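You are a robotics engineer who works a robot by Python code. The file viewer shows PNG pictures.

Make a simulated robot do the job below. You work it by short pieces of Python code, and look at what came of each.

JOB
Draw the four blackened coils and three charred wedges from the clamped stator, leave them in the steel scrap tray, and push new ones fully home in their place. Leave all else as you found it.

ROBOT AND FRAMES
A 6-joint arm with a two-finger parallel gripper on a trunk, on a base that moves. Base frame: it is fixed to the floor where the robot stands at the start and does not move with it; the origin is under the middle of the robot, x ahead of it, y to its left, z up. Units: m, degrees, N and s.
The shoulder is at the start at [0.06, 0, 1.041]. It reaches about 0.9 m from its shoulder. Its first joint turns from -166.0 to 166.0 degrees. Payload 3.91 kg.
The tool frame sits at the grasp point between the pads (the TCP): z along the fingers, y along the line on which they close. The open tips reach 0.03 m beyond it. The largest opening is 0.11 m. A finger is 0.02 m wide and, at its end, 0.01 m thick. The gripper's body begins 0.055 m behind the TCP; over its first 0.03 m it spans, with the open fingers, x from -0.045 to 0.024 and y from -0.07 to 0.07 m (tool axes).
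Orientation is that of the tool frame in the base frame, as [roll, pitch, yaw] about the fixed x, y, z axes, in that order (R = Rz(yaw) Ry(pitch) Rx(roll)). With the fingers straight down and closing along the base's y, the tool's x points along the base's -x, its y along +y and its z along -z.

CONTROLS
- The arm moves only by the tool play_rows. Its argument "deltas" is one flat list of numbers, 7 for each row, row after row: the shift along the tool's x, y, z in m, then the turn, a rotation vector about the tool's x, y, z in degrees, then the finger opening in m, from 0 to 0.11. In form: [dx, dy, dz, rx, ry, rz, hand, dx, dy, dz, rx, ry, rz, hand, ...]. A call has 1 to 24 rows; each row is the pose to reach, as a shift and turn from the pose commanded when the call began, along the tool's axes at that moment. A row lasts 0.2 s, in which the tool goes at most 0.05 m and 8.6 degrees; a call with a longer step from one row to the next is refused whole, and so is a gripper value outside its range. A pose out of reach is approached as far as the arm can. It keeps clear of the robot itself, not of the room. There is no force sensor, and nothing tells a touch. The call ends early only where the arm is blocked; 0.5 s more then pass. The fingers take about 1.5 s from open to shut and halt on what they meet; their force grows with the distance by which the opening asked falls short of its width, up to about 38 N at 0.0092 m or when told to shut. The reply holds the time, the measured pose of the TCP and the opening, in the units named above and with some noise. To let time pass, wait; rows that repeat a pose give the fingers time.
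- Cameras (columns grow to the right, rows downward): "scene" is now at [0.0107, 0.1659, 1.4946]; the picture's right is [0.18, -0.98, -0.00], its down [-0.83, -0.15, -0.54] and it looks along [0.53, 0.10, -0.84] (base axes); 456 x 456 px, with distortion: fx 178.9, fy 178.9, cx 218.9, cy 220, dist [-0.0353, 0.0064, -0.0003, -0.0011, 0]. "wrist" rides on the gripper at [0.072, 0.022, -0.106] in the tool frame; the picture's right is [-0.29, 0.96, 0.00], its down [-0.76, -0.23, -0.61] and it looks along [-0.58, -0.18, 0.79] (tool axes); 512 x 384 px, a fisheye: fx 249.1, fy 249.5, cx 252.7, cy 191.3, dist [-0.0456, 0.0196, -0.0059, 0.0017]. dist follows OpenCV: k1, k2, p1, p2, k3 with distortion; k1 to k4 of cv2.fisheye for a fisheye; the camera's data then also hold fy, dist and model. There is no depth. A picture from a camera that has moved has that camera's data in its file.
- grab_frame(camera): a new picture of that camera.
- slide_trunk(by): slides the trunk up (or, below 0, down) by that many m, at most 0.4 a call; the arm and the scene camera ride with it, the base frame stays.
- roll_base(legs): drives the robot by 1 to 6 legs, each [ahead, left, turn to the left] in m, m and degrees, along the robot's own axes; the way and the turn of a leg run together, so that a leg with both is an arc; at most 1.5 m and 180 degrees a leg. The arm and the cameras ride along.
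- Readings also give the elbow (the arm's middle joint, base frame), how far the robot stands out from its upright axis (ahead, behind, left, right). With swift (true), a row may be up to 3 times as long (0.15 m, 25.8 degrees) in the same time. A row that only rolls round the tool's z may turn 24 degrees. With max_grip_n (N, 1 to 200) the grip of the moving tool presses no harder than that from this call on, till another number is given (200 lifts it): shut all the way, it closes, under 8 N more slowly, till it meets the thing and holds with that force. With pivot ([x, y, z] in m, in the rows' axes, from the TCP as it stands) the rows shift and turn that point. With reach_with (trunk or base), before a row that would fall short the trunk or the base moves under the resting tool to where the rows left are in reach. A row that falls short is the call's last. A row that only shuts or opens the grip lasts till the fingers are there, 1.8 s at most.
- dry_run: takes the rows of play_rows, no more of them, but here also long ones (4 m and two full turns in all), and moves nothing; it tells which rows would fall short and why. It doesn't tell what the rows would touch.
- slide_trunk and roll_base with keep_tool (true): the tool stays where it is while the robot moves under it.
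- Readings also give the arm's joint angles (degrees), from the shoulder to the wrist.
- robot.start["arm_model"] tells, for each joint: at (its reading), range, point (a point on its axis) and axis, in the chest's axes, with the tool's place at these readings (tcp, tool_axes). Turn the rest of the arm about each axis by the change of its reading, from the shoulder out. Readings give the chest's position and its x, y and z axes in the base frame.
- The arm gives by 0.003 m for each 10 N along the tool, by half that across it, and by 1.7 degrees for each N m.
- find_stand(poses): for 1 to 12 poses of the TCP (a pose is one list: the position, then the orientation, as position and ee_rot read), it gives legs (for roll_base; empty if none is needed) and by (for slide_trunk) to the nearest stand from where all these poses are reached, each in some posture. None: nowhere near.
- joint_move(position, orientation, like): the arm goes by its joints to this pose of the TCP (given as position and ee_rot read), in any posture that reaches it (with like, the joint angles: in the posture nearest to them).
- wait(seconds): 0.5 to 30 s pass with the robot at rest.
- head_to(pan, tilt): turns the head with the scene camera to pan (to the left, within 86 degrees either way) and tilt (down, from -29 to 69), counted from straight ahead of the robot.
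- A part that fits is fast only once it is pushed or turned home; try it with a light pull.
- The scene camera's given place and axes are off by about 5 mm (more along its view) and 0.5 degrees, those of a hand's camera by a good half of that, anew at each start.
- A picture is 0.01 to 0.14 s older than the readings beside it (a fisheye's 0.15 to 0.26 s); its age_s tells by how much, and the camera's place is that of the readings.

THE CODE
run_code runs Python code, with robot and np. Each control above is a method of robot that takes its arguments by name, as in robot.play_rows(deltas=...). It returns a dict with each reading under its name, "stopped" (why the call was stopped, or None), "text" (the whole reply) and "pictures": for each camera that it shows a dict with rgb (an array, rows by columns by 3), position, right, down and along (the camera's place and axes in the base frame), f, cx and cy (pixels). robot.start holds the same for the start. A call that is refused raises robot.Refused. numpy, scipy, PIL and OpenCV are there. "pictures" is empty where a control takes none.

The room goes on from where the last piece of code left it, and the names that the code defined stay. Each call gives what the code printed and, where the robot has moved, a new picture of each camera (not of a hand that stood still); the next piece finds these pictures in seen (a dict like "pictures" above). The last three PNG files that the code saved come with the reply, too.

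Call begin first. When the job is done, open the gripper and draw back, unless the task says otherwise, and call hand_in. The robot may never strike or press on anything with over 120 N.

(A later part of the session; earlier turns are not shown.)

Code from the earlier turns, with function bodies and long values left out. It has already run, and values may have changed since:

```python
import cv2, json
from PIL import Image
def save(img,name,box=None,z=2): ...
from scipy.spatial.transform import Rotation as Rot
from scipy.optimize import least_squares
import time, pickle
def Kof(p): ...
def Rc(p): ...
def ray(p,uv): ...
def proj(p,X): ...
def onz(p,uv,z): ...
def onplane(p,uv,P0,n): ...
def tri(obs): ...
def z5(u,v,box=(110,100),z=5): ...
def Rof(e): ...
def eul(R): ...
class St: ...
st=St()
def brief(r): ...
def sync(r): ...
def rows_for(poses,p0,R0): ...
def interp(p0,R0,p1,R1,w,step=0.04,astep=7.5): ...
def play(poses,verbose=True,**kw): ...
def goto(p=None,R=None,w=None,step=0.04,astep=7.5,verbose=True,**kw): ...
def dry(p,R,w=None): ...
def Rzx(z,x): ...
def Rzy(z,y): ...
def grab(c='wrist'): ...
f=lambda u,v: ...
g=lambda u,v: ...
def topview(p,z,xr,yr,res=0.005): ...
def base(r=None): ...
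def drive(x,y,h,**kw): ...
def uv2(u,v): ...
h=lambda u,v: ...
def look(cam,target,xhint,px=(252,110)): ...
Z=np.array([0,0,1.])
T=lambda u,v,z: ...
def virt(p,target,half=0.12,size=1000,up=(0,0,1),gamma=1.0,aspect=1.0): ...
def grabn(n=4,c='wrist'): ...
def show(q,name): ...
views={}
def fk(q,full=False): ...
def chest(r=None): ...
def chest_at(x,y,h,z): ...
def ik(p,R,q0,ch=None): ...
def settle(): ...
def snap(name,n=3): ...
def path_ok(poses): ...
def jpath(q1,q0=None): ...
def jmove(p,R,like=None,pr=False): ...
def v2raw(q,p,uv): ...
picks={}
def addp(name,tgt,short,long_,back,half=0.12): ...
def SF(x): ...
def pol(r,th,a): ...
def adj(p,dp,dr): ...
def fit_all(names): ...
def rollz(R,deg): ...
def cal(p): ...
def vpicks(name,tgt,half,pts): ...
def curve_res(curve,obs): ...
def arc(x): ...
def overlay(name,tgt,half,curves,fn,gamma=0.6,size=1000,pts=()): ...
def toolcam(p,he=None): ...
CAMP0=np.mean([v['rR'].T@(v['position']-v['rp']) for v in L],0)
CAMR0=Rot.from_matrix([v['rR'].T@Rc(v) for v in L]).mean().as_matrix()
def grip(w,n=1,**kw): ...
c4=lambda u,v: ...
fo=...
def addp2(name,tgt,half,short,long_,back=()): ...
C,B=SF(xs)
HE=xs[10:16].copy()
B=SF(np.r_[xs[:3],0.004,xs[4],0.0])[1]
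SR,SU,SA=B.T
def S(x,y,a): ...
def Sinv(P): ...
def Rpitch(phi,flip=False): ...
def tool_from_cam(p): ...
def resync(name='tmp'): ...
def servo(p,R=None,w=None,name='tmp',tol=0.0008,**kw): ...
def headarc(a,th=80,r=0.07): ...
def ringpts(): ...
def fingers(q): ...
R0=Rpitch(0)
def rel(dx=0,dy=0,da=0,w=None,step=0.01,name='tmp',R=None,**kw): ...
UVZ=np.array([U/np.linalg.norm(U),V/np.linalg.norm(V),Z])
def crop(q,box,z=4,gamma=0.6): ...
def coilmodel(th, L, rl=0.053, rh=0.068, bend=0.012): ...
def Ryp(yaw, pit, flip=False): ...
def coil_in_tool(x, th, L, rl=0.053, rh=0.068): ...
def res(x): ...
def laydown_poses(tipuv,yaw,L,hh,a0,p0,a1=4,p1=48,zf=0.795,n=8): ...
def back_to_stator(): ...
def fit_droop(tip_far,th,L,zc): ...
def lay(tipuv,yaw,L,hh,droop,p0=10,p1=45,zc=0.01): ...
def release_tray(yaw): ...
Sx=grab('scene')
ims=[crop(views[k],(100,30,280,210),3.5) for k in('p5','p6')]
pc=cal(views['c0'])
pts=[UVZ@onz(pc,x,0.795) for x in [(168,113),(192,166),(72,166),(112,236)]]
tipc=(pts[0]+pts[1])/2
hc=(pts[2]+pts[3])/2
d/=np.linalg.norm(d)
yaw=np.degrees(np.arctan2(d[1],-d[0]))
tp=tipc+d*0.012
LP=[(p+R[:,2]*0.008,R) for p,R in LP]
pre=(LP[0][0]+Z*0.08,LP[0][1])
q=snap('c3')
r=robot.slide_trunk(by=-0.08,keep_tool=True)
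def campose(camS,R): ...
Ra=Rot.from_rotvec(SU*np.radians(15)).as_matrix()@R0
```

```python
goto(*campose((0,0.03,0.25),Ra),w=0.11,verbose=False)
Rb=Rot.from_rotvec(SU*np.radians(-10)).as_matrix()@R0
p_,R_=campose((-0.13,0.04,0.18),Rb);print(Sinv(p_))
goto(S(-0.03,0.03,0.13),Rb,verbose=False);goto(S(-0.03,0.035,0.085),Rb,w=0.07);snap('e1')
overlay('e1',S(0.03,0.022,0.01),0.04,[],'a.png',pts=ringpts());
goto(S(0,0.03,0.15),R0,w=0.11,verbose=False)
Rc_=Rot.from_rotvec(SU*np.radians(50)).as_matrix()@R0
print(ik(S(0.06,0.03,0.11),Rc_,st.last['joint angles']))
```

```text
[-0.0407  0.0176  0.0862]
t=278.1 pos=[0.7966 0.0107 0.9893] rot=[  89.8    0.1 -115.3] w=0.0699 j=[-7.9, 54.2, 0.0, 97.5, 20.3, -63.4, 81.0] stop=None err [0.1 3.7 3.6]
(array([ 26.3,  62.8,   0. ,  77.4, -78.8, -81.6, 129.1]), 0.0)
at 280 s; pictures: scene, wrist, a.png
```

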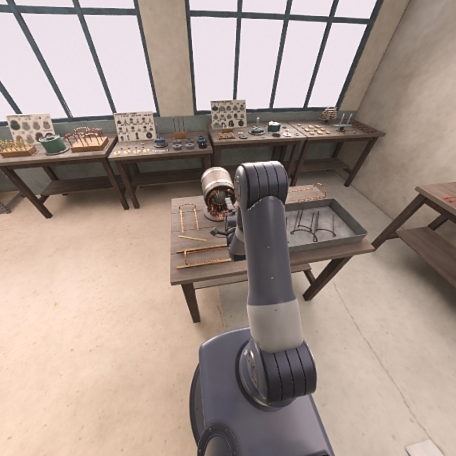

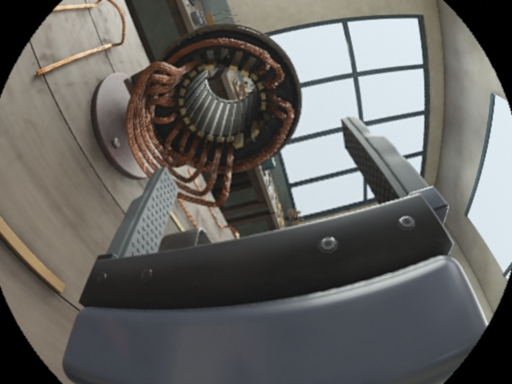

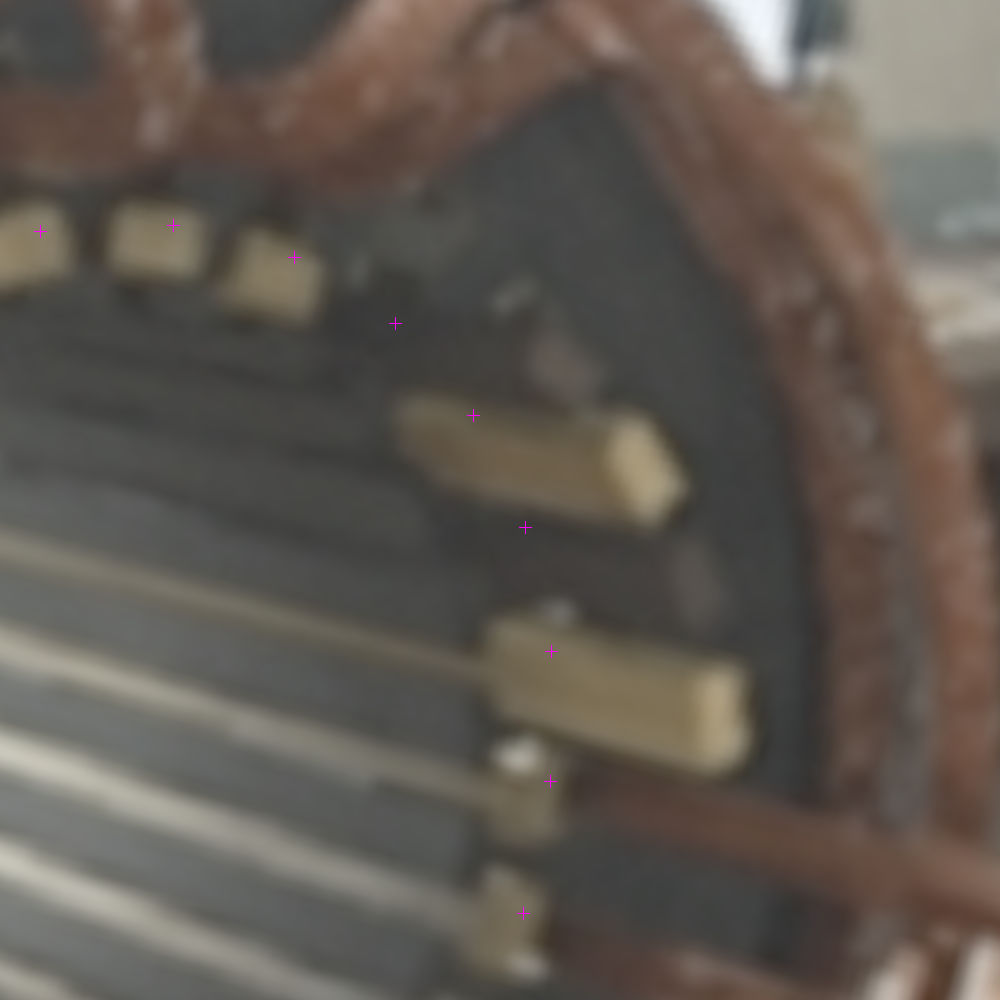

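```python
from scipy.special import erf
G=dict(rw=0.0445,wt=0.0082,wr=0.0048,af=-0.003,al=0.022)
LONG=[-82.5,-52.5,-37.5,52.5,82.5];SHORT=[-22.5,-7.5,7.5,22.5]+[97.5+15*k for k in range(12)]
def yellow(rgb):
    r,g,b=[rgb[...,i].astype(np.float32) for i in range(3)]
    return ((g-b)-0.6*np.abs(r-g-0.35*(g-b)))
def boxpts(th,a0,a1,g):
    er=pol(1,th,0);et=pol(1,th+90,0)
    return np.array([er*(g['rw']+i*g['wr']/2)+et*j*g['wt']/2+[0,0,a] for i in(-1,1) for j in(-1,1) for a in(a0,a1)])
def softhull(uv,pix,sig=0.85):
    hull=uv[cv2.convexHull(uv.astype(np.float32),returnPoints=False)[:,0]]
    e=np.roll(hull,-1,0)-hull;n=np.c_[e[:,1],-e[:,0]];n/=np.linalg.norm(n,axis=1)[:,None]+1e-9
    if np.sum((hull.mean(0)-hull[0])*n[0])>0:n=-n
    d=(pix[:,None,:]*n[None]).sum(-1)-(hull*n).sum(-1)[None]
    k=3.0;dm=np.log(np.exp(np.clip(k*d,-50,50)).sum(1))/k
    return 0.5*(1-erf(dm/(sig*1.414)))
def wedge_list(g,long_=None): return [(t,g['af'],0.) for t in SHORT]+[(t,g['af'],g['al']) for t in (LONG if long_ is None else long_)]
def prep_patches(p,Cs,Bs,g,long_=None,m=2.5,mask=None):
    Y=yellow(p['rgb']);W=wedge_list(g,long_);H,Wd=Y.shape;pat=[]
    for t,a0,a1 in W:
        uv=proj(p,boxpts(t,a0,a1,g)@Bs.T+Cs);lo=np.floor(uv.min(0)-m-1).astype(int);hi=np.ceil(uv.max(0)+m+1).astype(int)
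        if lo.min()<3 or hi[0]>Wd-3 or hi[1]>H-3: pat.append(None);continue
        xx,yy=np.meshgrid(np.arange(lo[0],hi[0]+1),np.arange(lo[1],hi[1]+1));pix=np.c_[xx.ravel(),yy.ravel()].astype(float)
        pix=pix[softhull(uv,pix,m/1.8)>0.035]
        if mask is not None and mask[pix[:,1].astype(int),pix[:,0].astype(int)].mean()>0.15: pat.append(None);continue
        pat.append((pix,Y[pix[:,1].astype(int),pix[:,0].astype(int)]))
    return pat
def ring_res(p,Cs,Bs,g,pat,long_=None,amps=None):
    W=wedge_list(g,long_);UV=proj(p,np.concatenate([boxpts(t,a0,a1,g) for t,a0,a1 in W])@Bs.T+Cs).reshape(len(W),8,2);out=[]
    cen=UV.mean(1)
    for i,pt in enumerate(pat):
        if pt is None: continue
        pix,y=pt;nb=[j for j in range(len(W)) if j!=i and abs((W[j][0]-W[i][0]+180)%360-180)<16]
        A=np.stack([softhull(UV[i],pix),np.ones(len(y))]+[softhull(UV[j],pix) for j in nb],1)
        c=np.linalg.solve(A.T@A+np.diag([1e-3,3.]+[0.3]*len(nb)),A.T@y);c[0]=max(c[0],0)
        if amps is not None: amps.append(round(c[0]))
        out.append((A@c-y)/4.0)
    return np.concatenate(out)
def pnp(p,long_=None,mask=None,sp=0.002,sr=0.003,verbose=False):
    p0=cal(p);x=np.zeros(6)
    for m in(3.5,2.5):
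        pat=prep_patches(adj(p0,x[:3],x[3:]),C,B,G,long_,m,mask)
        f=lambda x:np.r_[ring_res(adj(p0,x[:3],x[3:]),C,B,G,pat,long_)*0.5,x[:3]/sp,x[3:]/sr]
        o=least_squares(lambda y:f(y*1e-3),x*1e3,loss='soft_l1',diff_step=None,max_nfev=25,xtol=1e-3,ftol=1e-5);x=o.x*1e-3
    q=adj(p0,x[:3],x[3:])
    if verbose:
        am=[];ring_res(q,C,B,G,pat,long_,am);print('pnp',np.round(x*1e3,2),'rms',np.sqrt(np.mean(o.fun**2)).round(2),am)
    q['calib']=True;return q
def ringcurves(long_=None):
    out=[]
    for t,a0,a1 in wedge_list(G,long_):
        b=boxpts(t,a0,a1,G)@B.T+C;out.append(b[[1,3,7,5,1]])
    return out
t0=time.time()
for k in('e0','e1'): q=pnp(views[k],verbose=True)
print(time.time()-t0)
overlay(q,S(0.0,0.0,0.0),0.06,ringcurves(),'a.png');
```

```text
pnp [ 2.83 -2.14  1.76  0.28 -9.76 -1.5 ] rms 0.44 [16, 13, 21, 18, 11, 13, 16, 13, 13, 17, 16, 16, 15, 16, 16, 12, 21, 20, 22, 20, 18]
pnp [ 3.31 -1.1   1.1  -4.03 -7.22 -3.5 ] rms 0.54 [12, 15, 14, 15, 10, 11, 3, 0, 0, 18, 15, 12, 0, 0, 3, 11, 9, 11, 14, 12, 18]
1.5997774600982666
at 280 s; pictures: a.png
```

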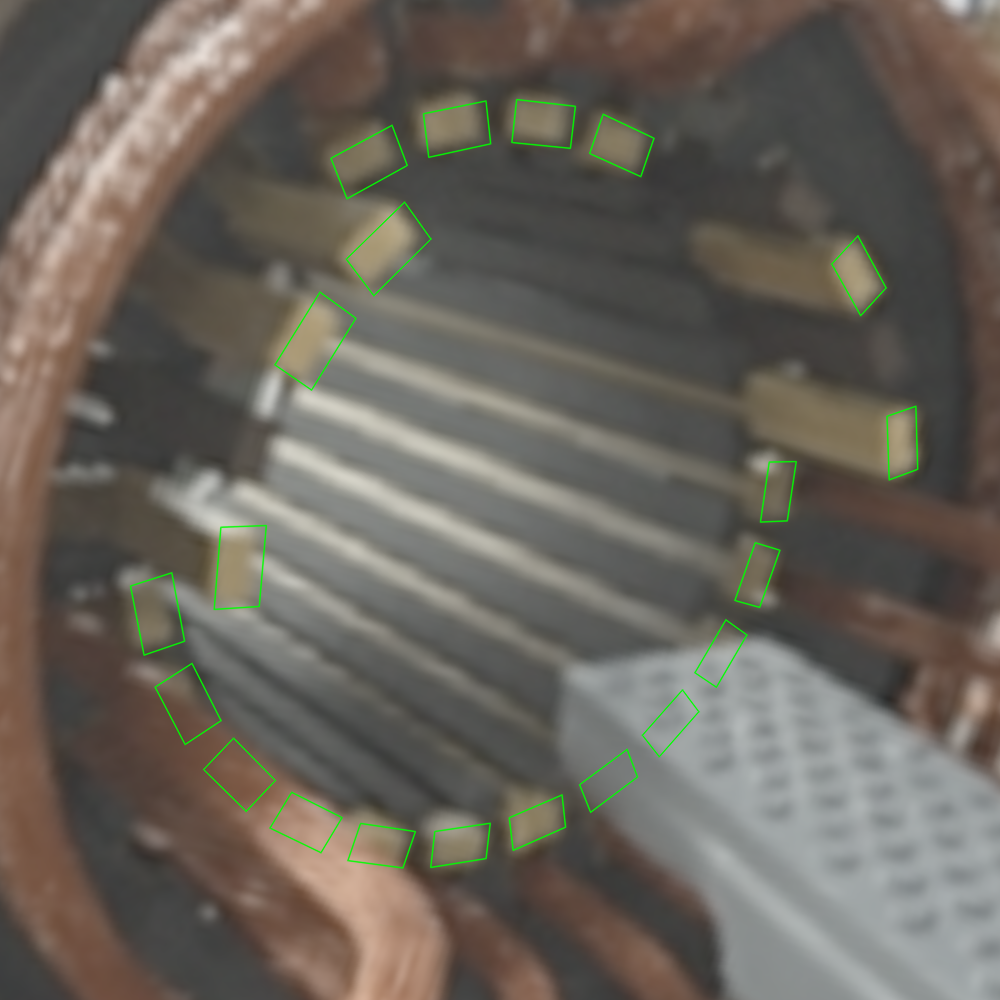

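```python
R0f=Rpitch(0,True)
goto(S(0,0.03,0.17),rollz(R0,-90),verbose=False);snap('e2')
goto(S(-0.03,0.045,0.13),R0f,w=0.11);snap('e3')
goto(S(0.02,0.05,0.11),Rot.from_rotvec(SU*np.radians(8)).as_matrix()@R0f,w=0.085);snap('e4')
names=['e0','e1','e2','e3','e4','g0','g1','g2','f1','s0']
PQ={n:pnp(views[n]) for n in names}
pats={n:prep_patches(PQ[n],C,B,G,None,3.0) for n in names}
keys=['rw','wt','wr','af','al']
def unpack(y):
    x=y*1e-3;g=dict(zip(keys,x[:5]));Cs=C+B@x[5:8];Bs=B@Rot.from_rotvec(x[8:11]).as_matrix();return g,Cs,Bs,x[11:17],x[17:].reshape(-1,6)
def jres(y):
    g,Cs,Bs,he,E=unpack(y);out=[he[:3]/0.003,he[3:]/0.005,[y[19-19+8]*0,0]]
    for n,e in zip(names,E):
        p=adj(views[n],he[:3]+e[:3],he[3:]+e[3:]);out+=[e[:3]/0.0012,e[3:]/0.0025,ring_res(p,Cs,Bs,g,pats[n])*0.5]
        if n in picks:
            for uv in picks[n]['back']:
                L=Bs.T@(onplane(p,uv,Cs-Bs[:,2]*0.140,Bs[:,2])-Cs);out.append([(np.hypot(L[0],L[1])-0.0403)/0.0007])
    return np.concatenate(out)
E0=[]
for n in names:
    a_,b_=cal(views[n]),PQ[n];E0.append(np.r_[Rc(a_).T@(b_['position']-a_['position']),Rot.from_matrix(Rc(a_).T@Rc(b_)).as_rotvec()])
y0=np.r_[[G[k] for k in keys],np.zeros(6),HE,np.ravel(E0)]*1e3
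t0=time.time();o=least_squares(jres,y0,loss='soft_l1',max_nfev=12,xtol=1e-4);print(time.time()-t0)
g,Cs,Bs,he,E=unpack(o.x);sd=np.sqrt(np.diag(np.linalg.inv(o.jac.T@o.jac)))
print(g,B.T@(Cs-C),np.degrees(o.x[8:11]*1e-3),he,sd[:17]);print(E*1e3)
```

```text
t=285.6 pos=[ 0.8408 -0.0027  0.9995] rot=[-89.8  -0.4  74.7] w=0.1098 j=[-3.6, 49.7, 0.0, 107.8, 4.1, -67.9, -91.3] stop=None err [0.9 2.2 4. ]
t=287.2 pos=[0.8329 0.0535 1.0037] rot=[-89.7  -0.1  82.6] w=0.0847 j=[8.6, 50.7, 0.0, 102.7, -18.0, -64.9, -81.6] stop=None err [-0.9  4.9  3.1]
66.16947031021118
{'rw': np.float64(0.04462078675600352), 'wt': np.float64(0.0070310251369358825), 'wr': np.float64(0.004730495858869408), 'af': np.float64(-0.0028760841266963506), 'al': np.float64(0.02299548280723307)} [ 0.0001 -0.0012 -0.0001] [ 0.6327 -0.1087 -0.1559] [-0.0007 -0.0003  0.0029 -0.0085  0.0004  0.0042] [0.2934 0.0689 0.0632 0.188  0.2443 0.6731 0.6705 2.6353 1.6929 1.8987
 5.0299 0.7055 1.6875 2.3415 1.8779 3.2138 4.1538]
[[ 1.7143 -0.5195  0.5294  1.7361 -7.8869 -1.5045]
 [ 0.9237  1.1059  0.1476 -0.9553 -0.1934  1.5812]
 [ 0.1096 -0.8509 -0.1015 -0.3672 -0.3727 -1.7088]
 [-1.0404 -2.2181  1.2109 -1.924   1.7817  0.0206]
 [ 0.1382  0.6674  0.7222  3.2822 -0.9659  2.6496]
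 [-1.4299  0.3886  0.1976  3.1763  0.8673  0.6165]
 [-0.3109  0.4048 -0.8546 -0.9775 -0.6806 -0.2483]
 [-0.121   0.6284 -0.655  -1.6191  1.152  -0.3052]
 [-0.5022 -1.905   0.4427 -0.1839  0.7926 -0.4661]
 [ 0.5794  0.5374 -1.8502 -1.4003  0.5476  0.7758]]
at 288 s; pictures: scene, wrist
```

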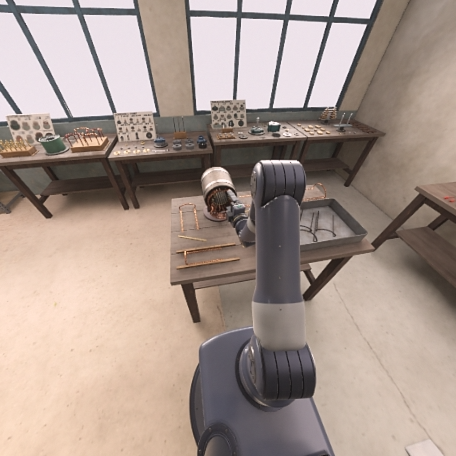

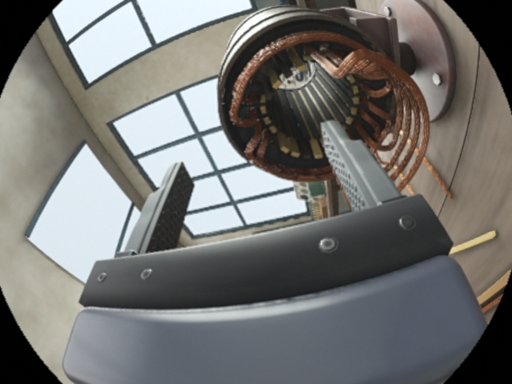

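```python
Gn=dict(g);PJ={n:adj(views[n],he[:3]+e[:3],he[3:]+e[3:]) for n,e in zip(names,E)}
back=np.array([Cs+Bs@pol(0.0403,t,-0.140) for t in np.linspace(0,360,73)])
ims=[];QB={}
for n in('e0','e2','e3','e4'):
    im,q=overlay(PJ[n],Cs+Bs@np.array([0,0,-0.14]),0.055,[back],None,size=560);ims.append(im);QB[n]=q
Image.fromarray(np.vstack([np.hstack(ims[:2]),np.hstack(ims[2:])])).save('a.png')
```

```text
at 288 s; pictures: a.png
```

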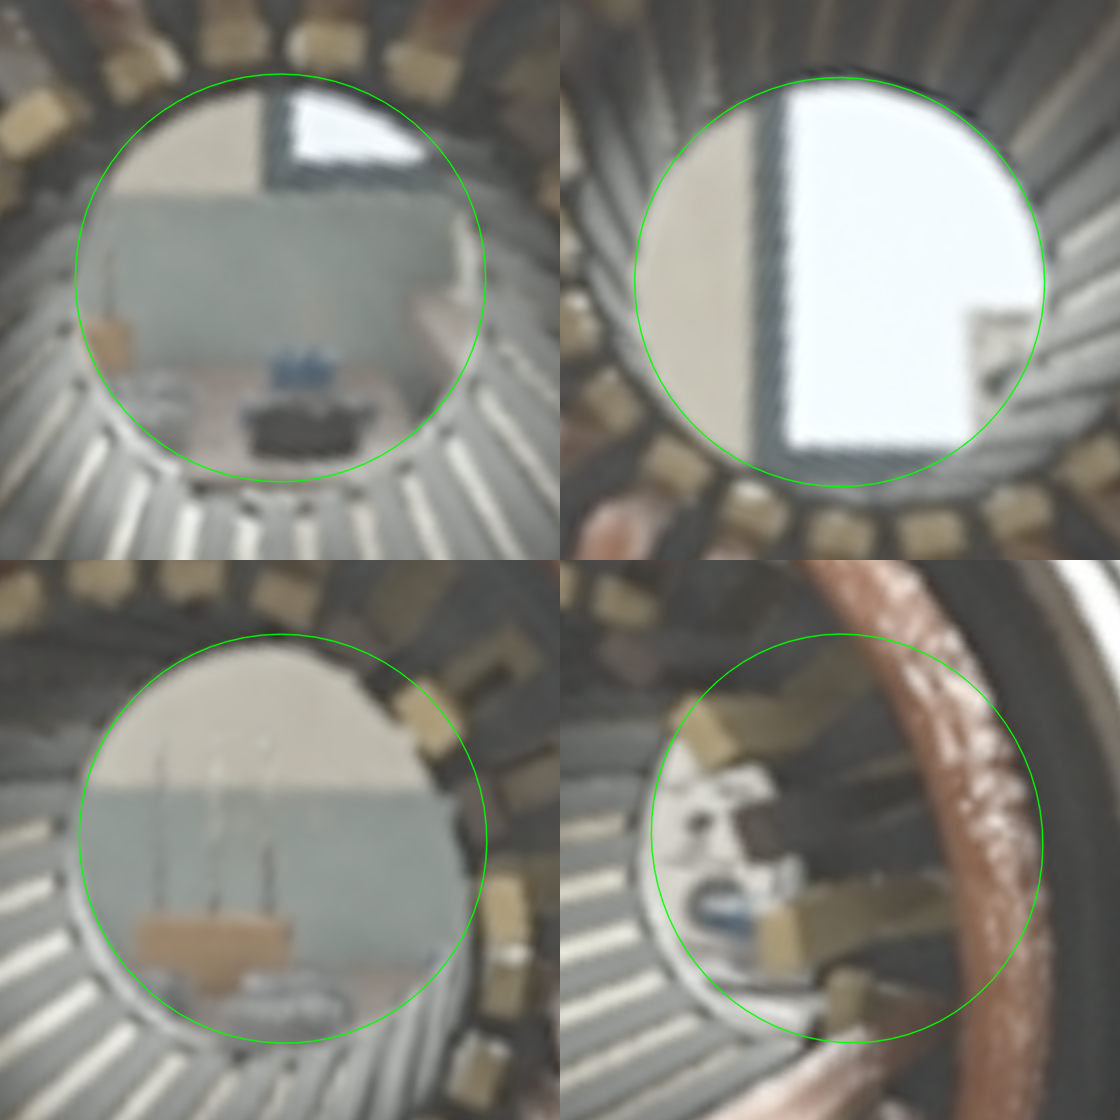

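```python
bp={'e0':[(280,86),(200,102),(130,160),(360,103),(280,490),(180,460),(380,462),(480,300),(85,330)],
    'e2':[(280,80),(200,96),(125,152),(380,105),(450,175),(482,270),(80,290),(280,488)],
    'e3':[(280,83),(200,100),(125,160),(80,280),(110,385),(200,468),(280,485)]}
for n,v in bp.items(): picks.setdefault(n,{})['back']=[v2raw(QB[n],PJ[n],x) for x in v]
Bold=B.copy();Cold=C.copy()
def unpack(y):
    x=y*1e-3;g=dict(zip(keys,x[:5]));Cs=Cold+Bold@x[5:8];a=np.arctan2(Bold[1,2],Bold[0,2])+x[9]
    out=np.array([np.cos(a),np.sin(a),0]);Bs=np.array([np.cross(Z,out),Z,out]).T;return g,Cs,Bs,x[11:17],x[17:].reshape(-1,6)
def jres(y):
    g,Cs,Bs,he,E=unpack(y);out=[he[:3]/0.003,he[3:]/0.005,[y[8],y[10]]]
    for n,e in zip(names,E):
        p=adj(views[n],he[:3]+e[:3],he[3:]+e[3:]);out+=[e[:3]/0.0012,e[3:]/0.0025,ring_res(p,Cs,Bs,g,pats[n])*0.5]
        if n in picks:
            for uv in picks[n]['back']:
                L=Bs.T@(onplane(p,uv,Cs-Bs[:,2]*0.140,Bs[:,2])-Cs);out.append([(np.hypot(L[0],L[1])-0.040)/0.0007])
    return np.concatenate(out)
y0=o.x.copy();y0[8]=y0[10]=0
o=least_squares(jres,y0,loss='soft_l1',max_nfev=10,xtol=1e-4)
g,Cs,Bs,he,E=unpack(o.x);print(g,Bold.T@(Cs-Cold),np.degrees(o.x[8:11]*1e-3),he);print(E*1e3)
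G={k:float(v) for k,v in g.items()};C=Cs;B=Bs;HE=he.copy();SR,SU,SA=B.T;R0=Rpitch(0);R0f=Rpitch(0,True)
tc=toolcam(views['w8'],HE)
def res(x): return np.concatenate([proj(tc,[x[0]+sx*x[3],x[1]+sy*(w/2+x[4]),x[2]])-uv for w,sy,sx,uv in fo])
of=least_squares(res,[0,0,0.03,0.01,0]);print(of.x,UVZ@C,np.degrees(np.arctan2(SA[1],SA[0])))
```

```text
{'rw': np.float64(0.0447178358998267), 'wt': np.float64(0.007094216356476411), 'wr': np.float64(0.004725887952784602), 'af': np.float64(-0.0027925263624554737), 'al': np.float64(0.02339094058316689)} [ 0.0004 -0.0033 -0.0003] [ 0.     -0.1182 -0.    ] [-0.0006  0.0004  0.0028 -0.0063 -0.0028 -0.0017]
[[ 1.1514 -0.1493  0.6645  0.1268 -9.3703 -0.4175]
 [ 0.2689  1.0235  0.2298 -2.5224 -1.0395 -1.5628]
 [ 0.211  -0.3664 -0.1836  7.7632  0.9623 -0.4569]
 [-1.2064 -2.7434  0.9125 -1.0402 12.7208  8.2388]
 [ 0.1668  0.6733  0.4706  7.8053  8.1656 13.147 ]
 [-0.8302  0.4358  0.4159  0.3828 -1.4595 -1.2881]
 [ 0.0184 -0.0663 -0.6164 -4.1548 -2.6187 -1.5355]
 [-0.1406  0.1992 -0.6773 -5.084  -0.3603 -2.2605]
 [-0.254  -1.5915  0.3169  9.02    0.0454  1.0914]
 [ 0.3609  0.8749 -1.9729 -1.9435  0.4079  0.0642]]
[-0.0003 -0.0003  0.0245  0.0098  0.0011] [0.6834 0.2404 0.9477] -15.44798460411351
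at 288 s; pictures: none, as the robot has not moved
```

```python
def unpack(y):
    x=y*1e-3;g=dict(zip(keys,x[:5]));Cs=Cold+Bold@x[5:8];Bs=Bold@Rot.from_rotvec(x[8:11]).as_matrix();return g,Cs,Bs,x[11:17],x[17:].reshape(-1,6)
def jres(y):
    g,Cs,Bs,he,E=unpack(y);out=[he[:3]/0.003,he[3:]/0.005,[y[10]/3]]
    for n,e in zip(names,E):
        p=adj(views[n],he[:3]+e[:3],he[3:]+e[3:]);out+=[e[:3]/0.0012,e[3:]/0.0025,ring_res(p,Cs,Bs,g,pats[n])*0.5]
        if n in picks:
            for uv in picks[n]['back']:
                L=Bs.T@(onplane(p,uv,Cs-Bs[:,2]*0.140,Bs[:,2])-Cs);out.append([(np.hypot(L[0],L[1])-0.040)/0.0007])
    return np.concatenate(out)
y0=o.x.copy();y0[8]=5
o=least_squares(jres,y0,loss='soft_l1',max_nfev=12,xtol=1e-4)
g,Cs,Bs,he,E=unpack(o.x);print(g,Bold.T@(Cs-Cold),np.degrees(o.x[8:11]*1e-3),he);print(E*1e3)
G={k:float(v) for k,v in g.items()};C=Cs;B=Bs;HE=he.copy();SR,SU,SA=B.T;R0=Rpitch(0);R0f=Rpitch(0,True)
tc=toolcam(views['w8'],HE)
of=least_squares(res,[0,0,0.03,0.01,0]);print(of.x,UVZ@C,np.degrees(np.arctan2(SA[1],SA[0])),np.degrees(SA[2]))
```

```text
{'rw': np.float64(0.044845767662070914), 'wt': np.float64(0.0071015485119296), 'wr': np.float64(0.004736706411424321), 'af': np.float64(-0.002879139853665203), 'al': np.float64(0.02326792477122749)} [ 0.0001 -0.0014 -0.0006] [ 0.4987 -0.1279 -0.0221] [-0.0008  0.0002  0.0021 -0.0073  0.0013  0.0022]
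[[ 0.6234 -0.1831  0.5849  2.6495 -3.1874  0.1093]
 [ 0.8957  0.7562  0.1193 -1.1641 -0.2106  1.0598]
 [ 0.0147 -0.814  -0.1635 -0.4583  0.2234 -1.4844]
 [-0.617  -2.3037  1.1285 -3.2651  0.7578 -0.8577]
 [-0.0849  0.6745  0.829   3.8479 -0.3984  3.3465]
 [-1.2112  0.5372  0.3157  2.3601  0.6869  0.2771]
 [-0.012   0.3684 -0.971  -1.3384 -0.5207 -0.2936]
 [-0.1114  0.5297 -0.9169 -1.8685  0.9721 -0.6046]
 [-0.3969 -1.9168  0.5727  0.6749  0.2926 -0.6828]
 [ 0.6653  0.442  -2.1867 -1.2858  0.5994  0.808 ]]
[-0.      0.0003  0.024   0.0098  0.0011] [0.6831 0.2402 0.9496] -15.457850979553232 -0.727850172676758
at 288 s; pictures: none, as the robot has not moved
```

```python
TIP=0.024
def vtool(q):
    # tool pose (world, visual) from a pnp-corrected camera
    Rcam=Rc(q);Rt=Rcam@(CAMR0@Rot.from_rotvec(HE[3:]).as_matrix()).T
    return q['position']-Rt@(CAMP0+CAMR0@HE[:3]),Rt
def corner_pose(th,psi,sy,a_corner,toff=0.0):
    er=B@pol(1,th,0);et=B@pol(1,th+90,0)
    sg=1 if et@Z<0 else -1      # come from above
    z=-SA*np.cos(np.radians(psi))+sg*et*np.sin(np.radians(psi))
    R=Rzy(z,sy*er);sx=-1 if R[:,0]@SA>0 else 1
    Pc=C+er*G['rw']+SA*a_corner+et*sg*toff
    return Pc-R@np.array([sx*0.01,0,TIP]),R,sx
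for th in(67.5,37.5,-67.5):
  for sy in(1,-1):
    p_,R_,sx=corner_pose(th,40,sy,0.017)
    print(th,sy,'sx',sx,'camS',Sinv(p_+R_@CAMP0),'z',B.T@R_[:,2])
    for bv,bz in((0.24,1.15),(0.45,1.15),(0.03,1.15)):
        ch=chest_at(*uv2(1.42,bv),165,bz);best=[]
        for j6 in(-120,0,120):
            q_,e=ik(p_,R_,[0,50,0,90,0,-30,j6],ch)
            if e<0.002 and q_[5]<0: best.append(tuple(q_))
        print('    ',bv,set(tuple(int(x) for x in b) for b in best))
```

```text
67.5 1 sx 1 camS [0.0116 0.1477 0.0784] z [ 0.246  -0.5939 -0.766 ]
     0.24 {(-2, 57, 0, 84, 51, -21, 114)}
     0.45 {(-25, 61, 0, 72, 91, -34, 89)}
     0.03 {(22, 60, 0, 75, -17, -10, 167)}
67.5 -1 sx -1 camS [0.0122 0.0291 0.1705] z [ 0.246  -0.5939 -0.766 ]
     0.24 {(-2, 57, 0, 84, 51, -21, -65)}
     0.45 {(-25, 61, 0, 72, 91, -34, -90)}
     0.03 {(22, 60, 0, 75, -17, -10, -12)}
37.5 1 sx 1 camS [-0.0638  0.1337  0.0784] z [ 0.51   -0.3913 -0.766 ]
     0.24 {(-10, 61, 0, 81, 65, -45, 83)}
     0.45 {(-32, 68, 0, 62, 92, -57, 66)}
     0.03 {(14, 61, 0, 79, 35, -32, 97)}
37.5 -1 sx -1 camS [-0.004   0.0313  0.1705] z [ 0.51   -0.3913 -0.766 ]
     0.24 {(-10, 61, 0, 81, 65, -45, -96)}
     0.45 {(-32, 68, 0, 62, 92, -57, -113)}
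     0.03 {(14, 61, 0, 79, 35, -32, -82)}
-67.5 1 sx -1 camS [-0.0537  0.0462  0.1705] z [-0.246  -0.5939 -0.766 ]
     0.24 {(0, 57, 0, 84, -46, -20, 62)}
     0.45 {(-23, 60, 0, 74, 26, -10, 5)}
     0.03 {(24, 61, 0, 73, -89, -32, 89)}
-67.5 -1 sx 1 camS [0.0298 0.1305 0.0784] z [-0.246  -0.5939 -0.766 ]
     0.24 {(0, 57, 0, 84, -47, -20, -117)}
     0.45 {(-23, 60, 0, 75, 24, -10, -172)}
     0.03 {(24, 61, 0, 73, -89, -32, -90)}
at 288 s; pictures: none, as the robot has not moved
```

```python
tc=toolcam(views['w8'],HE)
def fmask(w,extra=()):
    m=np.zeros((384,512),np.uint8)
    for sy in(-1,1):
        for (z0,z1,t) in((0.008,TIP+0.001,0.011),(-0.02,0.01,0.015),(-0.055,-0.02,0.02)):
            P=np.array([[x,sy*(w/2+0.0005+y),z] for x in(-0.011,0.011) for y in(0,t) for z in(z0,z1)])
            cv2.fillConvexPoly(m,cv2.convexHull(np.round(proj(tc,P)).astype(np.int32)),1)
    cv2.fillPoly(m,[np.array([[60,383],[90,256],[250,230],[425,190],[490,330],[490,383]])],1)
    for c,t in extra: cv2.polylines(m,[np.round(c).astype(np.int32)],False,1,int(t))
    yy,xx=np.mgrid[:384,:512];m[np.hypot(xx-252.7,yy-191.3)>252]=1
    return m
CURLONG=list(LONG);EXTRA=[]
def see(name='tmp',verbose=False):
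    q=snap(name,3);v=pnp(q,CURLONG,fmask(q['w'],EXTRA),verbose=verbose);views[name+'_v']=v;st.v=v;st.vp,st.vR=vtool(v);return v
def vservo(p,R,w=None,tol=0.0006,rtol=0.35,n=4,name='tmp',step=0.02,first=True):
    if first:
        goto(p+st.off,st.offR@R,w,step=step,verbose=False)
        if not st.ok: return None
    for i in range(n):
        v=see(name);e=p-st.vp;dR=R@st.vR.T;er=Rot.from_matrix(dR).as_rotvec(degrees=True)
        print('  vs err',np.round(B.T@e*1e3,2),np.round(B.T@er,2))
        st.off=st.p-st.vp;st.offR=st.R@st.vR.T
        if (np.linalg.norm(e)<tol and np.linalg.norm(er)<rtol) or i==n-1: break
        goto(st.p+e,dR@st.R if np.linalg.norm(er)>rtol*0.6 else st.R,verbose=False)
    return v
st.off=np.zeros(3);st.offR=np.eye(3)
def vfingers(w=None):
    w=st.v['w'] if w is None else w;out=[]
    for sy in(-1,1):
        y=sy*(w/2+0.001);out.append(np.array([st.vp+st.vR@np.array(v) for v in [(-.01,y,0),(-.01,y,TIP),(.01,y,TIP),(.01,y,0)]]))
    return out
def wbox(th,a1=None):
    b=boxpts(th,G['af'],G['al'] if a1 is None else a1,G)@B.T+C;return [b[[1,3,7,5,1]]]
goto(S(0.0,0.06,0.13),R0f,w=0.013,verbose=False)
r=robot.slide_trunk(by=0.085,keep_tool=True);sync(r);resync()
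p_,R_,sx=corner_pose(67.5,40,-1,0.017+0.025)
print(path_ok([(p_+SA*0.03,R_),(p_,R_)]))
goto(p_+SA*0.03,R_,astep=5)
v=vservo(p_,R_)
overlay(v,S(0.035,0.02,0.025),0.045,ringcurves(CURLONG)+wbox(67.5)+vfingers(),'a.png');
```

```text
[ -0.8  53.6   0.   92.4  39.6 -23.7 -53.5]
[ -0.7  56.    0.   86.   46.2 -20.7 -60.7]
min |j5| 20.7
True
t=295.6 pos=[0.8267 0.069  0.9718] rot=[-146.6   45.8    9.6] w=0.0134 j=[-0.8, 53.7, 0.0, 92.8, 38.9, -24.3, -52.8] stop=None err [ 1.1 -0.9 -0.9]
  vs err [-2.37  6.06 -1.9 ] [ 0.11  0.2  -0.03]
  vs err [ 0.19 -0.15  1.65] [ 0.18  0.1  -0.12]
  vs err [-0.06 -1.28  1.01] [ 0.27 -0.32  0.26]
  vs err [-0.16 -0.65 -0.41] [-0.16 -0.21  0.12]
at 300 s; pictures: scene, wrist, a.png
```

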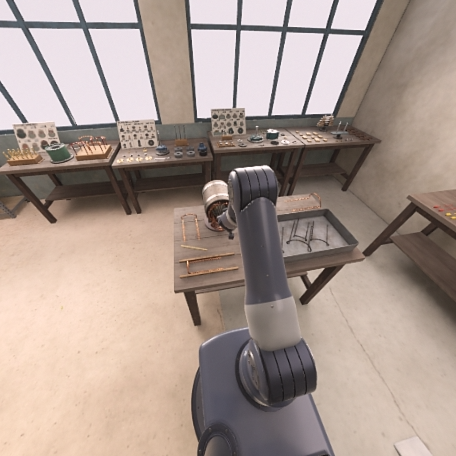

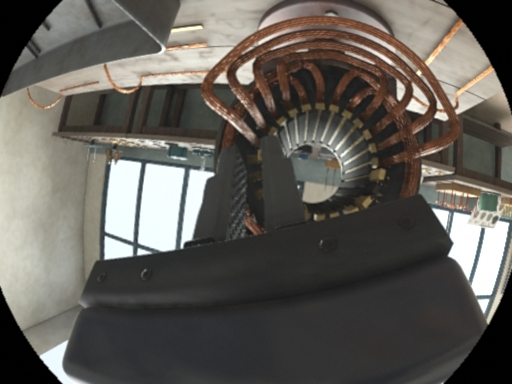

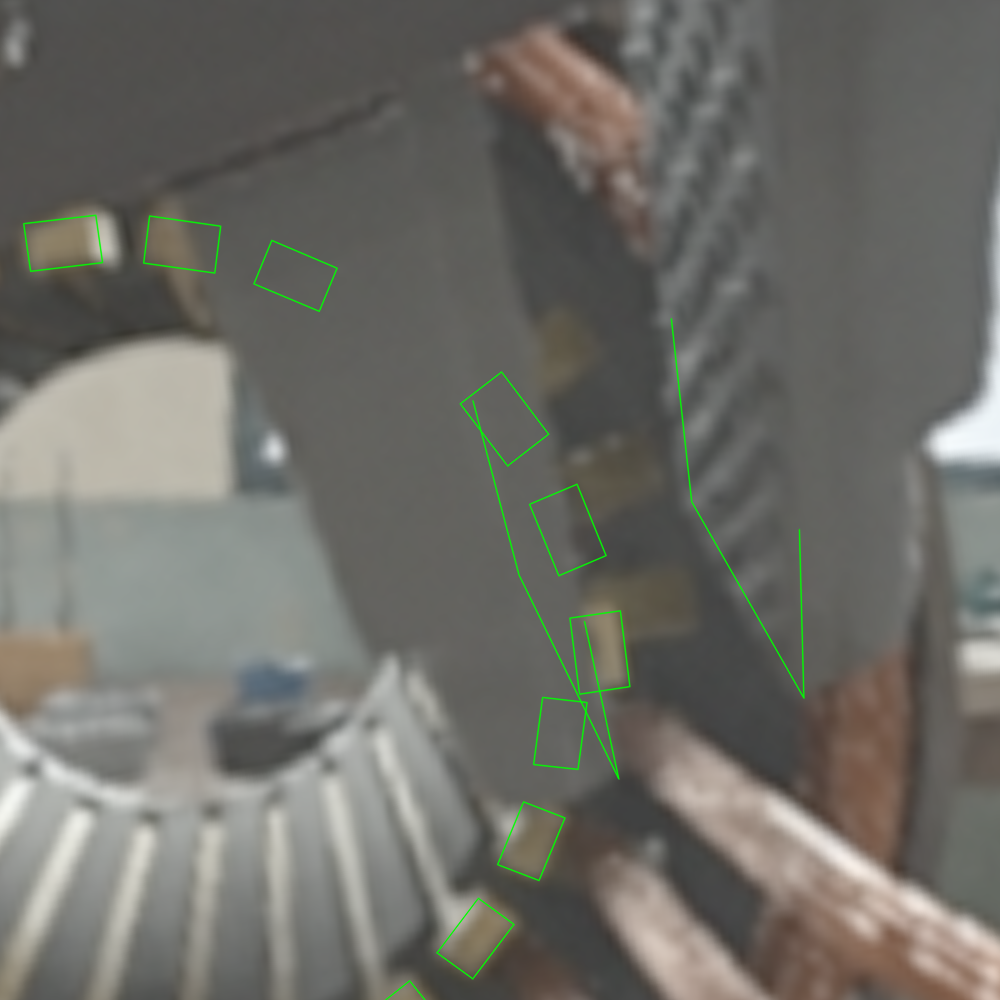

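```python
p_,R_,sx=corner_pose(67.5,40,-1,0.028);v=vservo(p_,R_,step=0.006,n=3,tol=0.0008)
p_,R_,sx=corner_pose(67.5,40,-1,0.0172);v=vservo(p_,R_,step=0.005,n=3,tol=0.0007,rtol=0.6)
overlay(v,S(0.035,0.02,0.025),0.035,ringcurves(CURLONG)+wbox(67.5)+vfingers(),'a.png');
```

```text
vs err [-0.06  0.1  -0.71] [-0.1   0.26  0.07]
  vs err [-0.12 -0.13  0.86] [ 0.05 -0.39 -0.57]
  vs err [-0.18 -0.02 -0.07] [-0.07  0.23 -0.13]
at 304 s; pictures: scene, wrist, a.png
```

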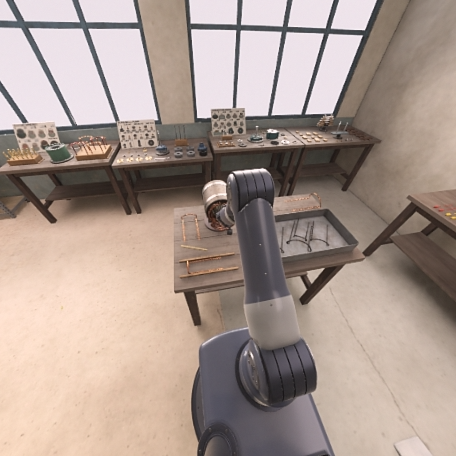

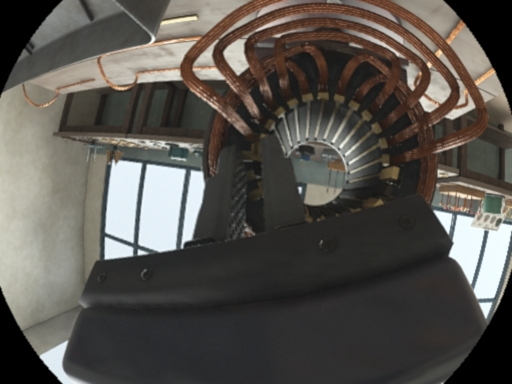

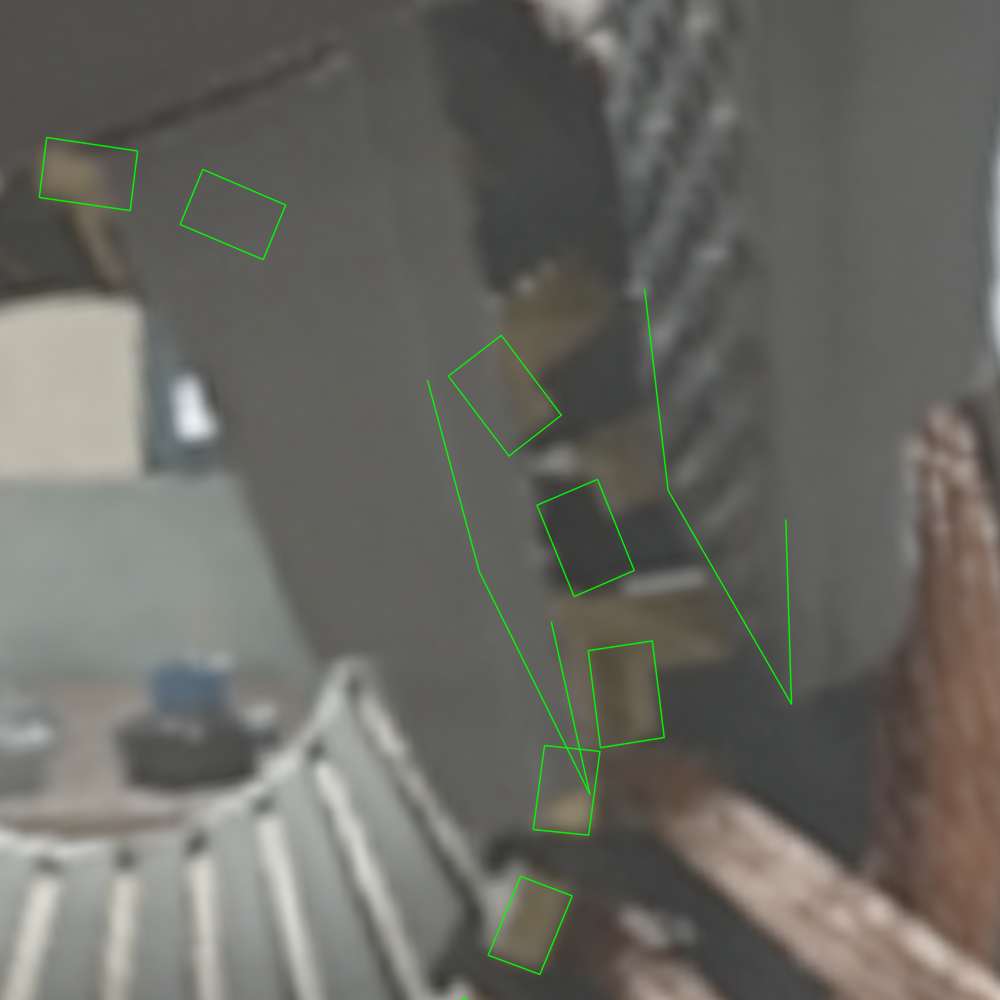

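```python
grip(0.0,2)
q=rel(0,0,0.015,step=0.003)
q=rel(0,0,0.02,step=0.005)
v=see(verbose=True)
overlay(v,S(0.02,0.01,0.025),0.06,ringcurves(CURLONG)+wbox(67.5,G['al']+0.035)+vfingers(),'a.png');
```

```text
width 0.0029
cmd [35.9 28.3 57.5] read [36.  28.8 57.1] cam [38.7 26.6 57.5] rot [0.09 0.21 0.06] w 0.0027 j [-1.0, 56.4, 0.0, 84.3, 48.7, -20.4, -62.8]
cmd [35.9 28.3 77.5] read [36.  27.6 76.4] cam [38.9 25.  76.3] rot [ 0.26 -0.1   0.21] w 0.0027 j [-1.2, 55.0, 0.0, 88.4, 43.9, -22.5, -57.5]
pnp [ 0.88 -1.23  0.4   2.41  0.19  1.23] rms 0.35 [14, 12, 19, 17, 22, 21, 17, 16, 18, 17, 14, 18]
at 308 s; pictures: scene, wrist, a.png
```

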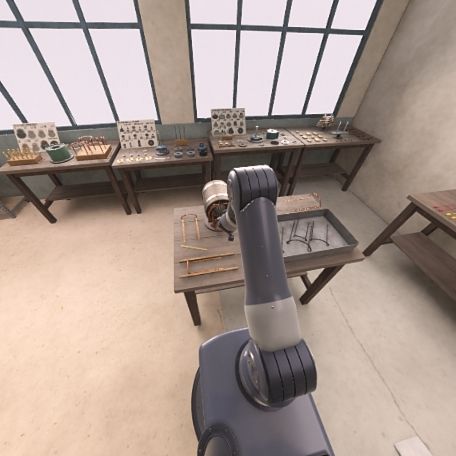

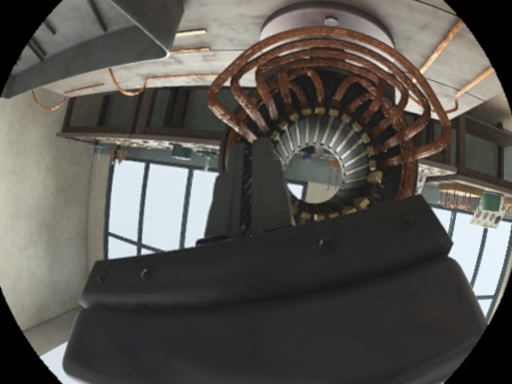

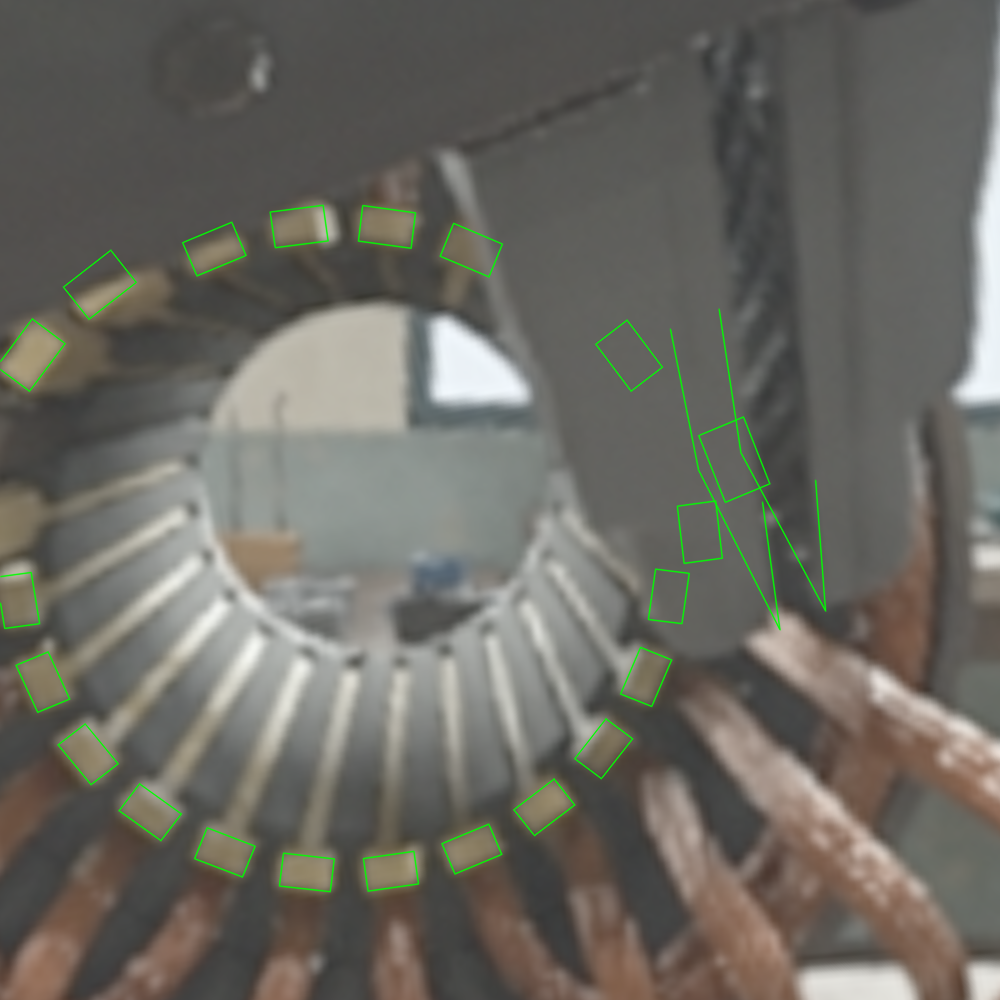

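```python
q=rel(0,0,0.05,step=0.008)
q=rel(0,0,0.05,step=0.008)
q=rel(0,0,0.035,step=0.008)
v=see('w1',verbose=True)
overlay(v,S(0.02,0.01,0.025),0.08,ringcurves(CURLONG),'a.png');
save(grab('scene')['rgb'],'b.png',(170,160,290,280),6)
```

```text
cmd [ 35.9  28.3 127.5] read [ 35.3  26.  126.5] cam [ 36.9  25.7 127.7] rot [-0.    0.01  0.11] w 0.0027 j [-1.4, 51.2, 0.0, 98.8, 35.3, -27.4, -47.9]
cmd [ 35.9  28.3 177.5] read [ 36.4  26.9 178.6] cam [ 36.9  26.  178.7] rot [-0.    0.11  0.11] w 0.0027 j [-1.5, 48.0, 0.0, 108.7, 29.2, -33.1, -40.7]
cmd [ 35.9  28.3 212.5] read [ 35.4  26.6 214.2] cam [ 35.5  24.5 212.8] rot [-0.    0.11  0.11] w 0.0027 j [-1.9, 46.5, 0.0, 115.2, 26.5, -37.5, -36.9]
pnp [-1.81 -0.88 -0.25  7.94  0.1   6.52] rms 0.31 [18, 14, 13, 21, 9, 19, 16, 10, 15, 16, 19, 15, 22, 20, 21]
at 315 s; pictures: scene, wrist, a.png, b.png
```

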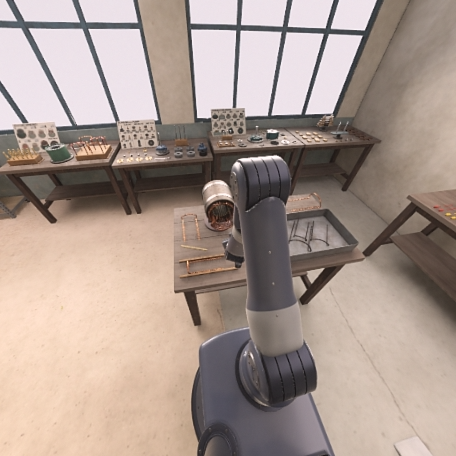

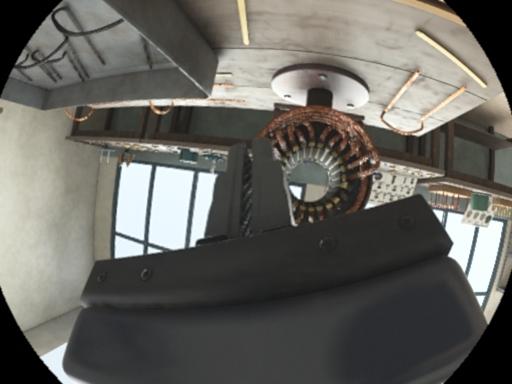

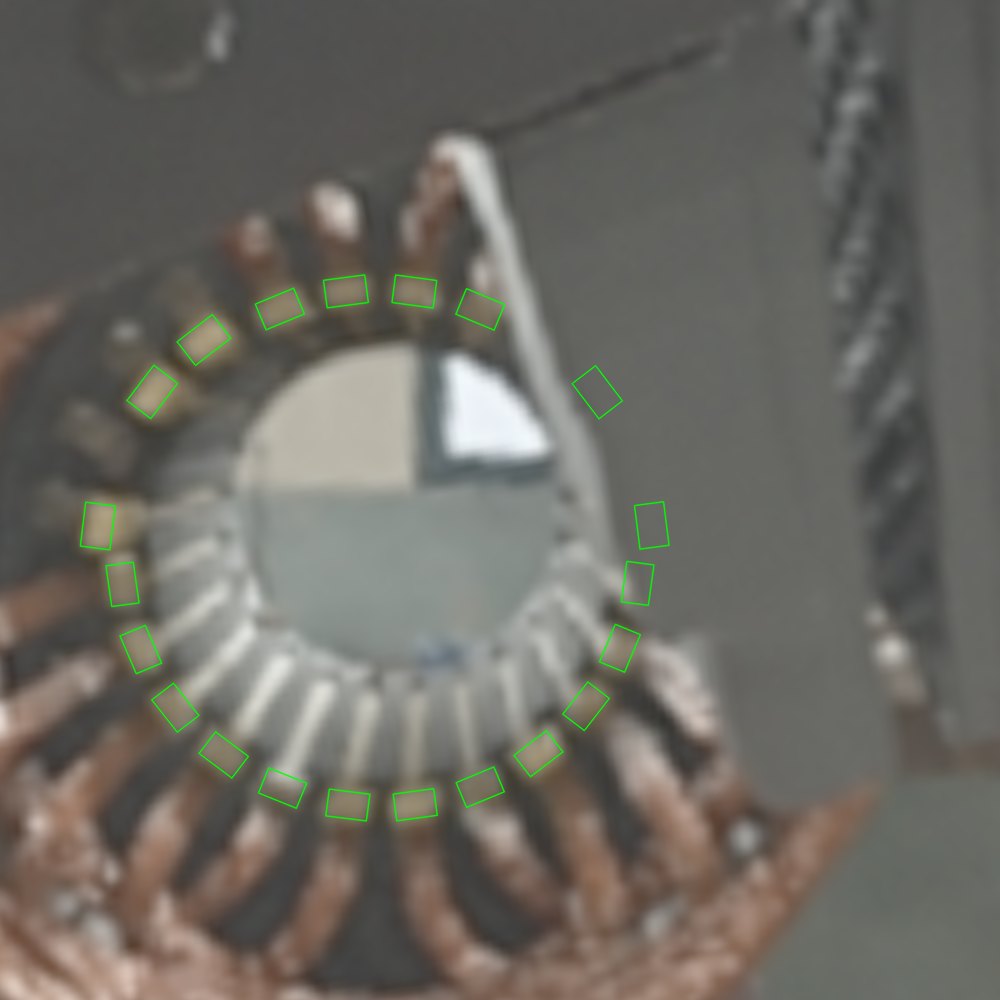

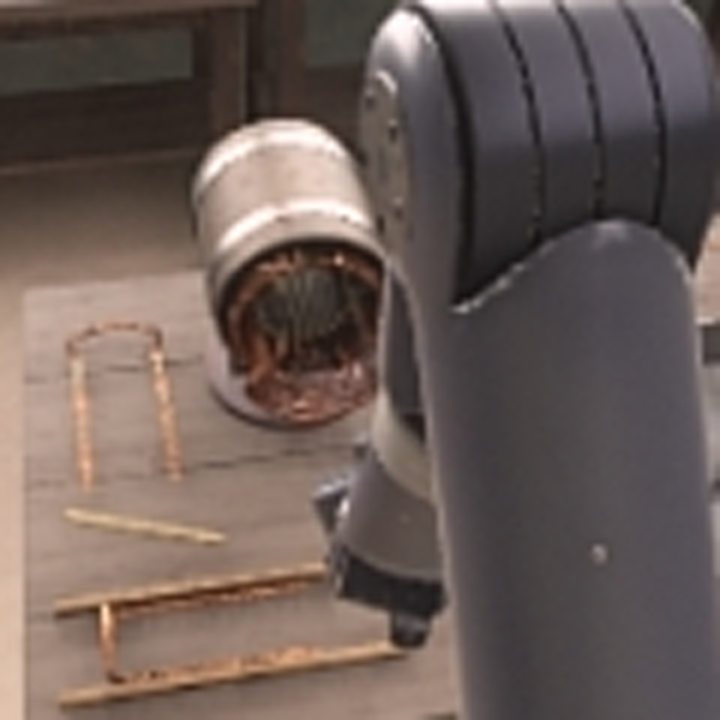

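```python
q=rel(0,0.01,0.06,step=0.015)
def Rw(yaw,pit,side=-1): return rollz(Ryp(yaw,pit,side<0),70*side)
Pw=[(T(0.99,0.30,1.08),Rw(10,0)),(T(0.86,0.50,1.02),Rw(27,5)),(T(0.835,0.52,0.93),Rw(27,8)),(T(0.84,0.515,0.865),Rw(27,45))]
if path_ok(Pw):
    goto(st.p+Z*0.07,step=0.025,verbose=False)
    goto(*Pw[0],astep=6);goto(*Pw[1],step=0.03);snap('c0')
    save(grab('scene')['rgb'],'b.png',(230,170,370,280),6)
```

```text
cmd [ 35.9  38.3 272.5] read [ 35.8  36.6 274.1] cam [ 37.8  34.5 272.8] rot [-0.    0.11  0.11] w 0.0027 j [-2.1, 42.8, 0.0, 126.0, 23.2, -44.0, -32.4]
[  10.6   48.6    0.   137.2   -0.9  -95.8 -159.5]
[  27.6   58.7    0.   101.7   -1.1  -65.1 -159.1]
[  28.3   72.5    0.    89.6   -1.9  -63.9 -158.9]
[  27.9   67.5    0.    83.    -4.9  -15.3 -155.9]
min |j5| 15.3
t=323.9 pos=[1.0323 0.0392 1.0787] rot=[-90.  -70.   65.3] w=0.0027 j=[10.5, 49.2, 0.0, 137.1, -0.9, -96.3, -159.4] stop=None err [-1.2  0.6 -1.3]
t=326.2 pos=[0.9593 0.2658 1.021 ] rot=[-104.4  -69.5   61.9] w=0.0027 j=[27.8, 58.6, 0.0, 101.8, -1.4, -65.2, -159.2] stop=None err [0.7 0.7 1. ]
at 327 s; pictures: scene, wrist, b.png
```

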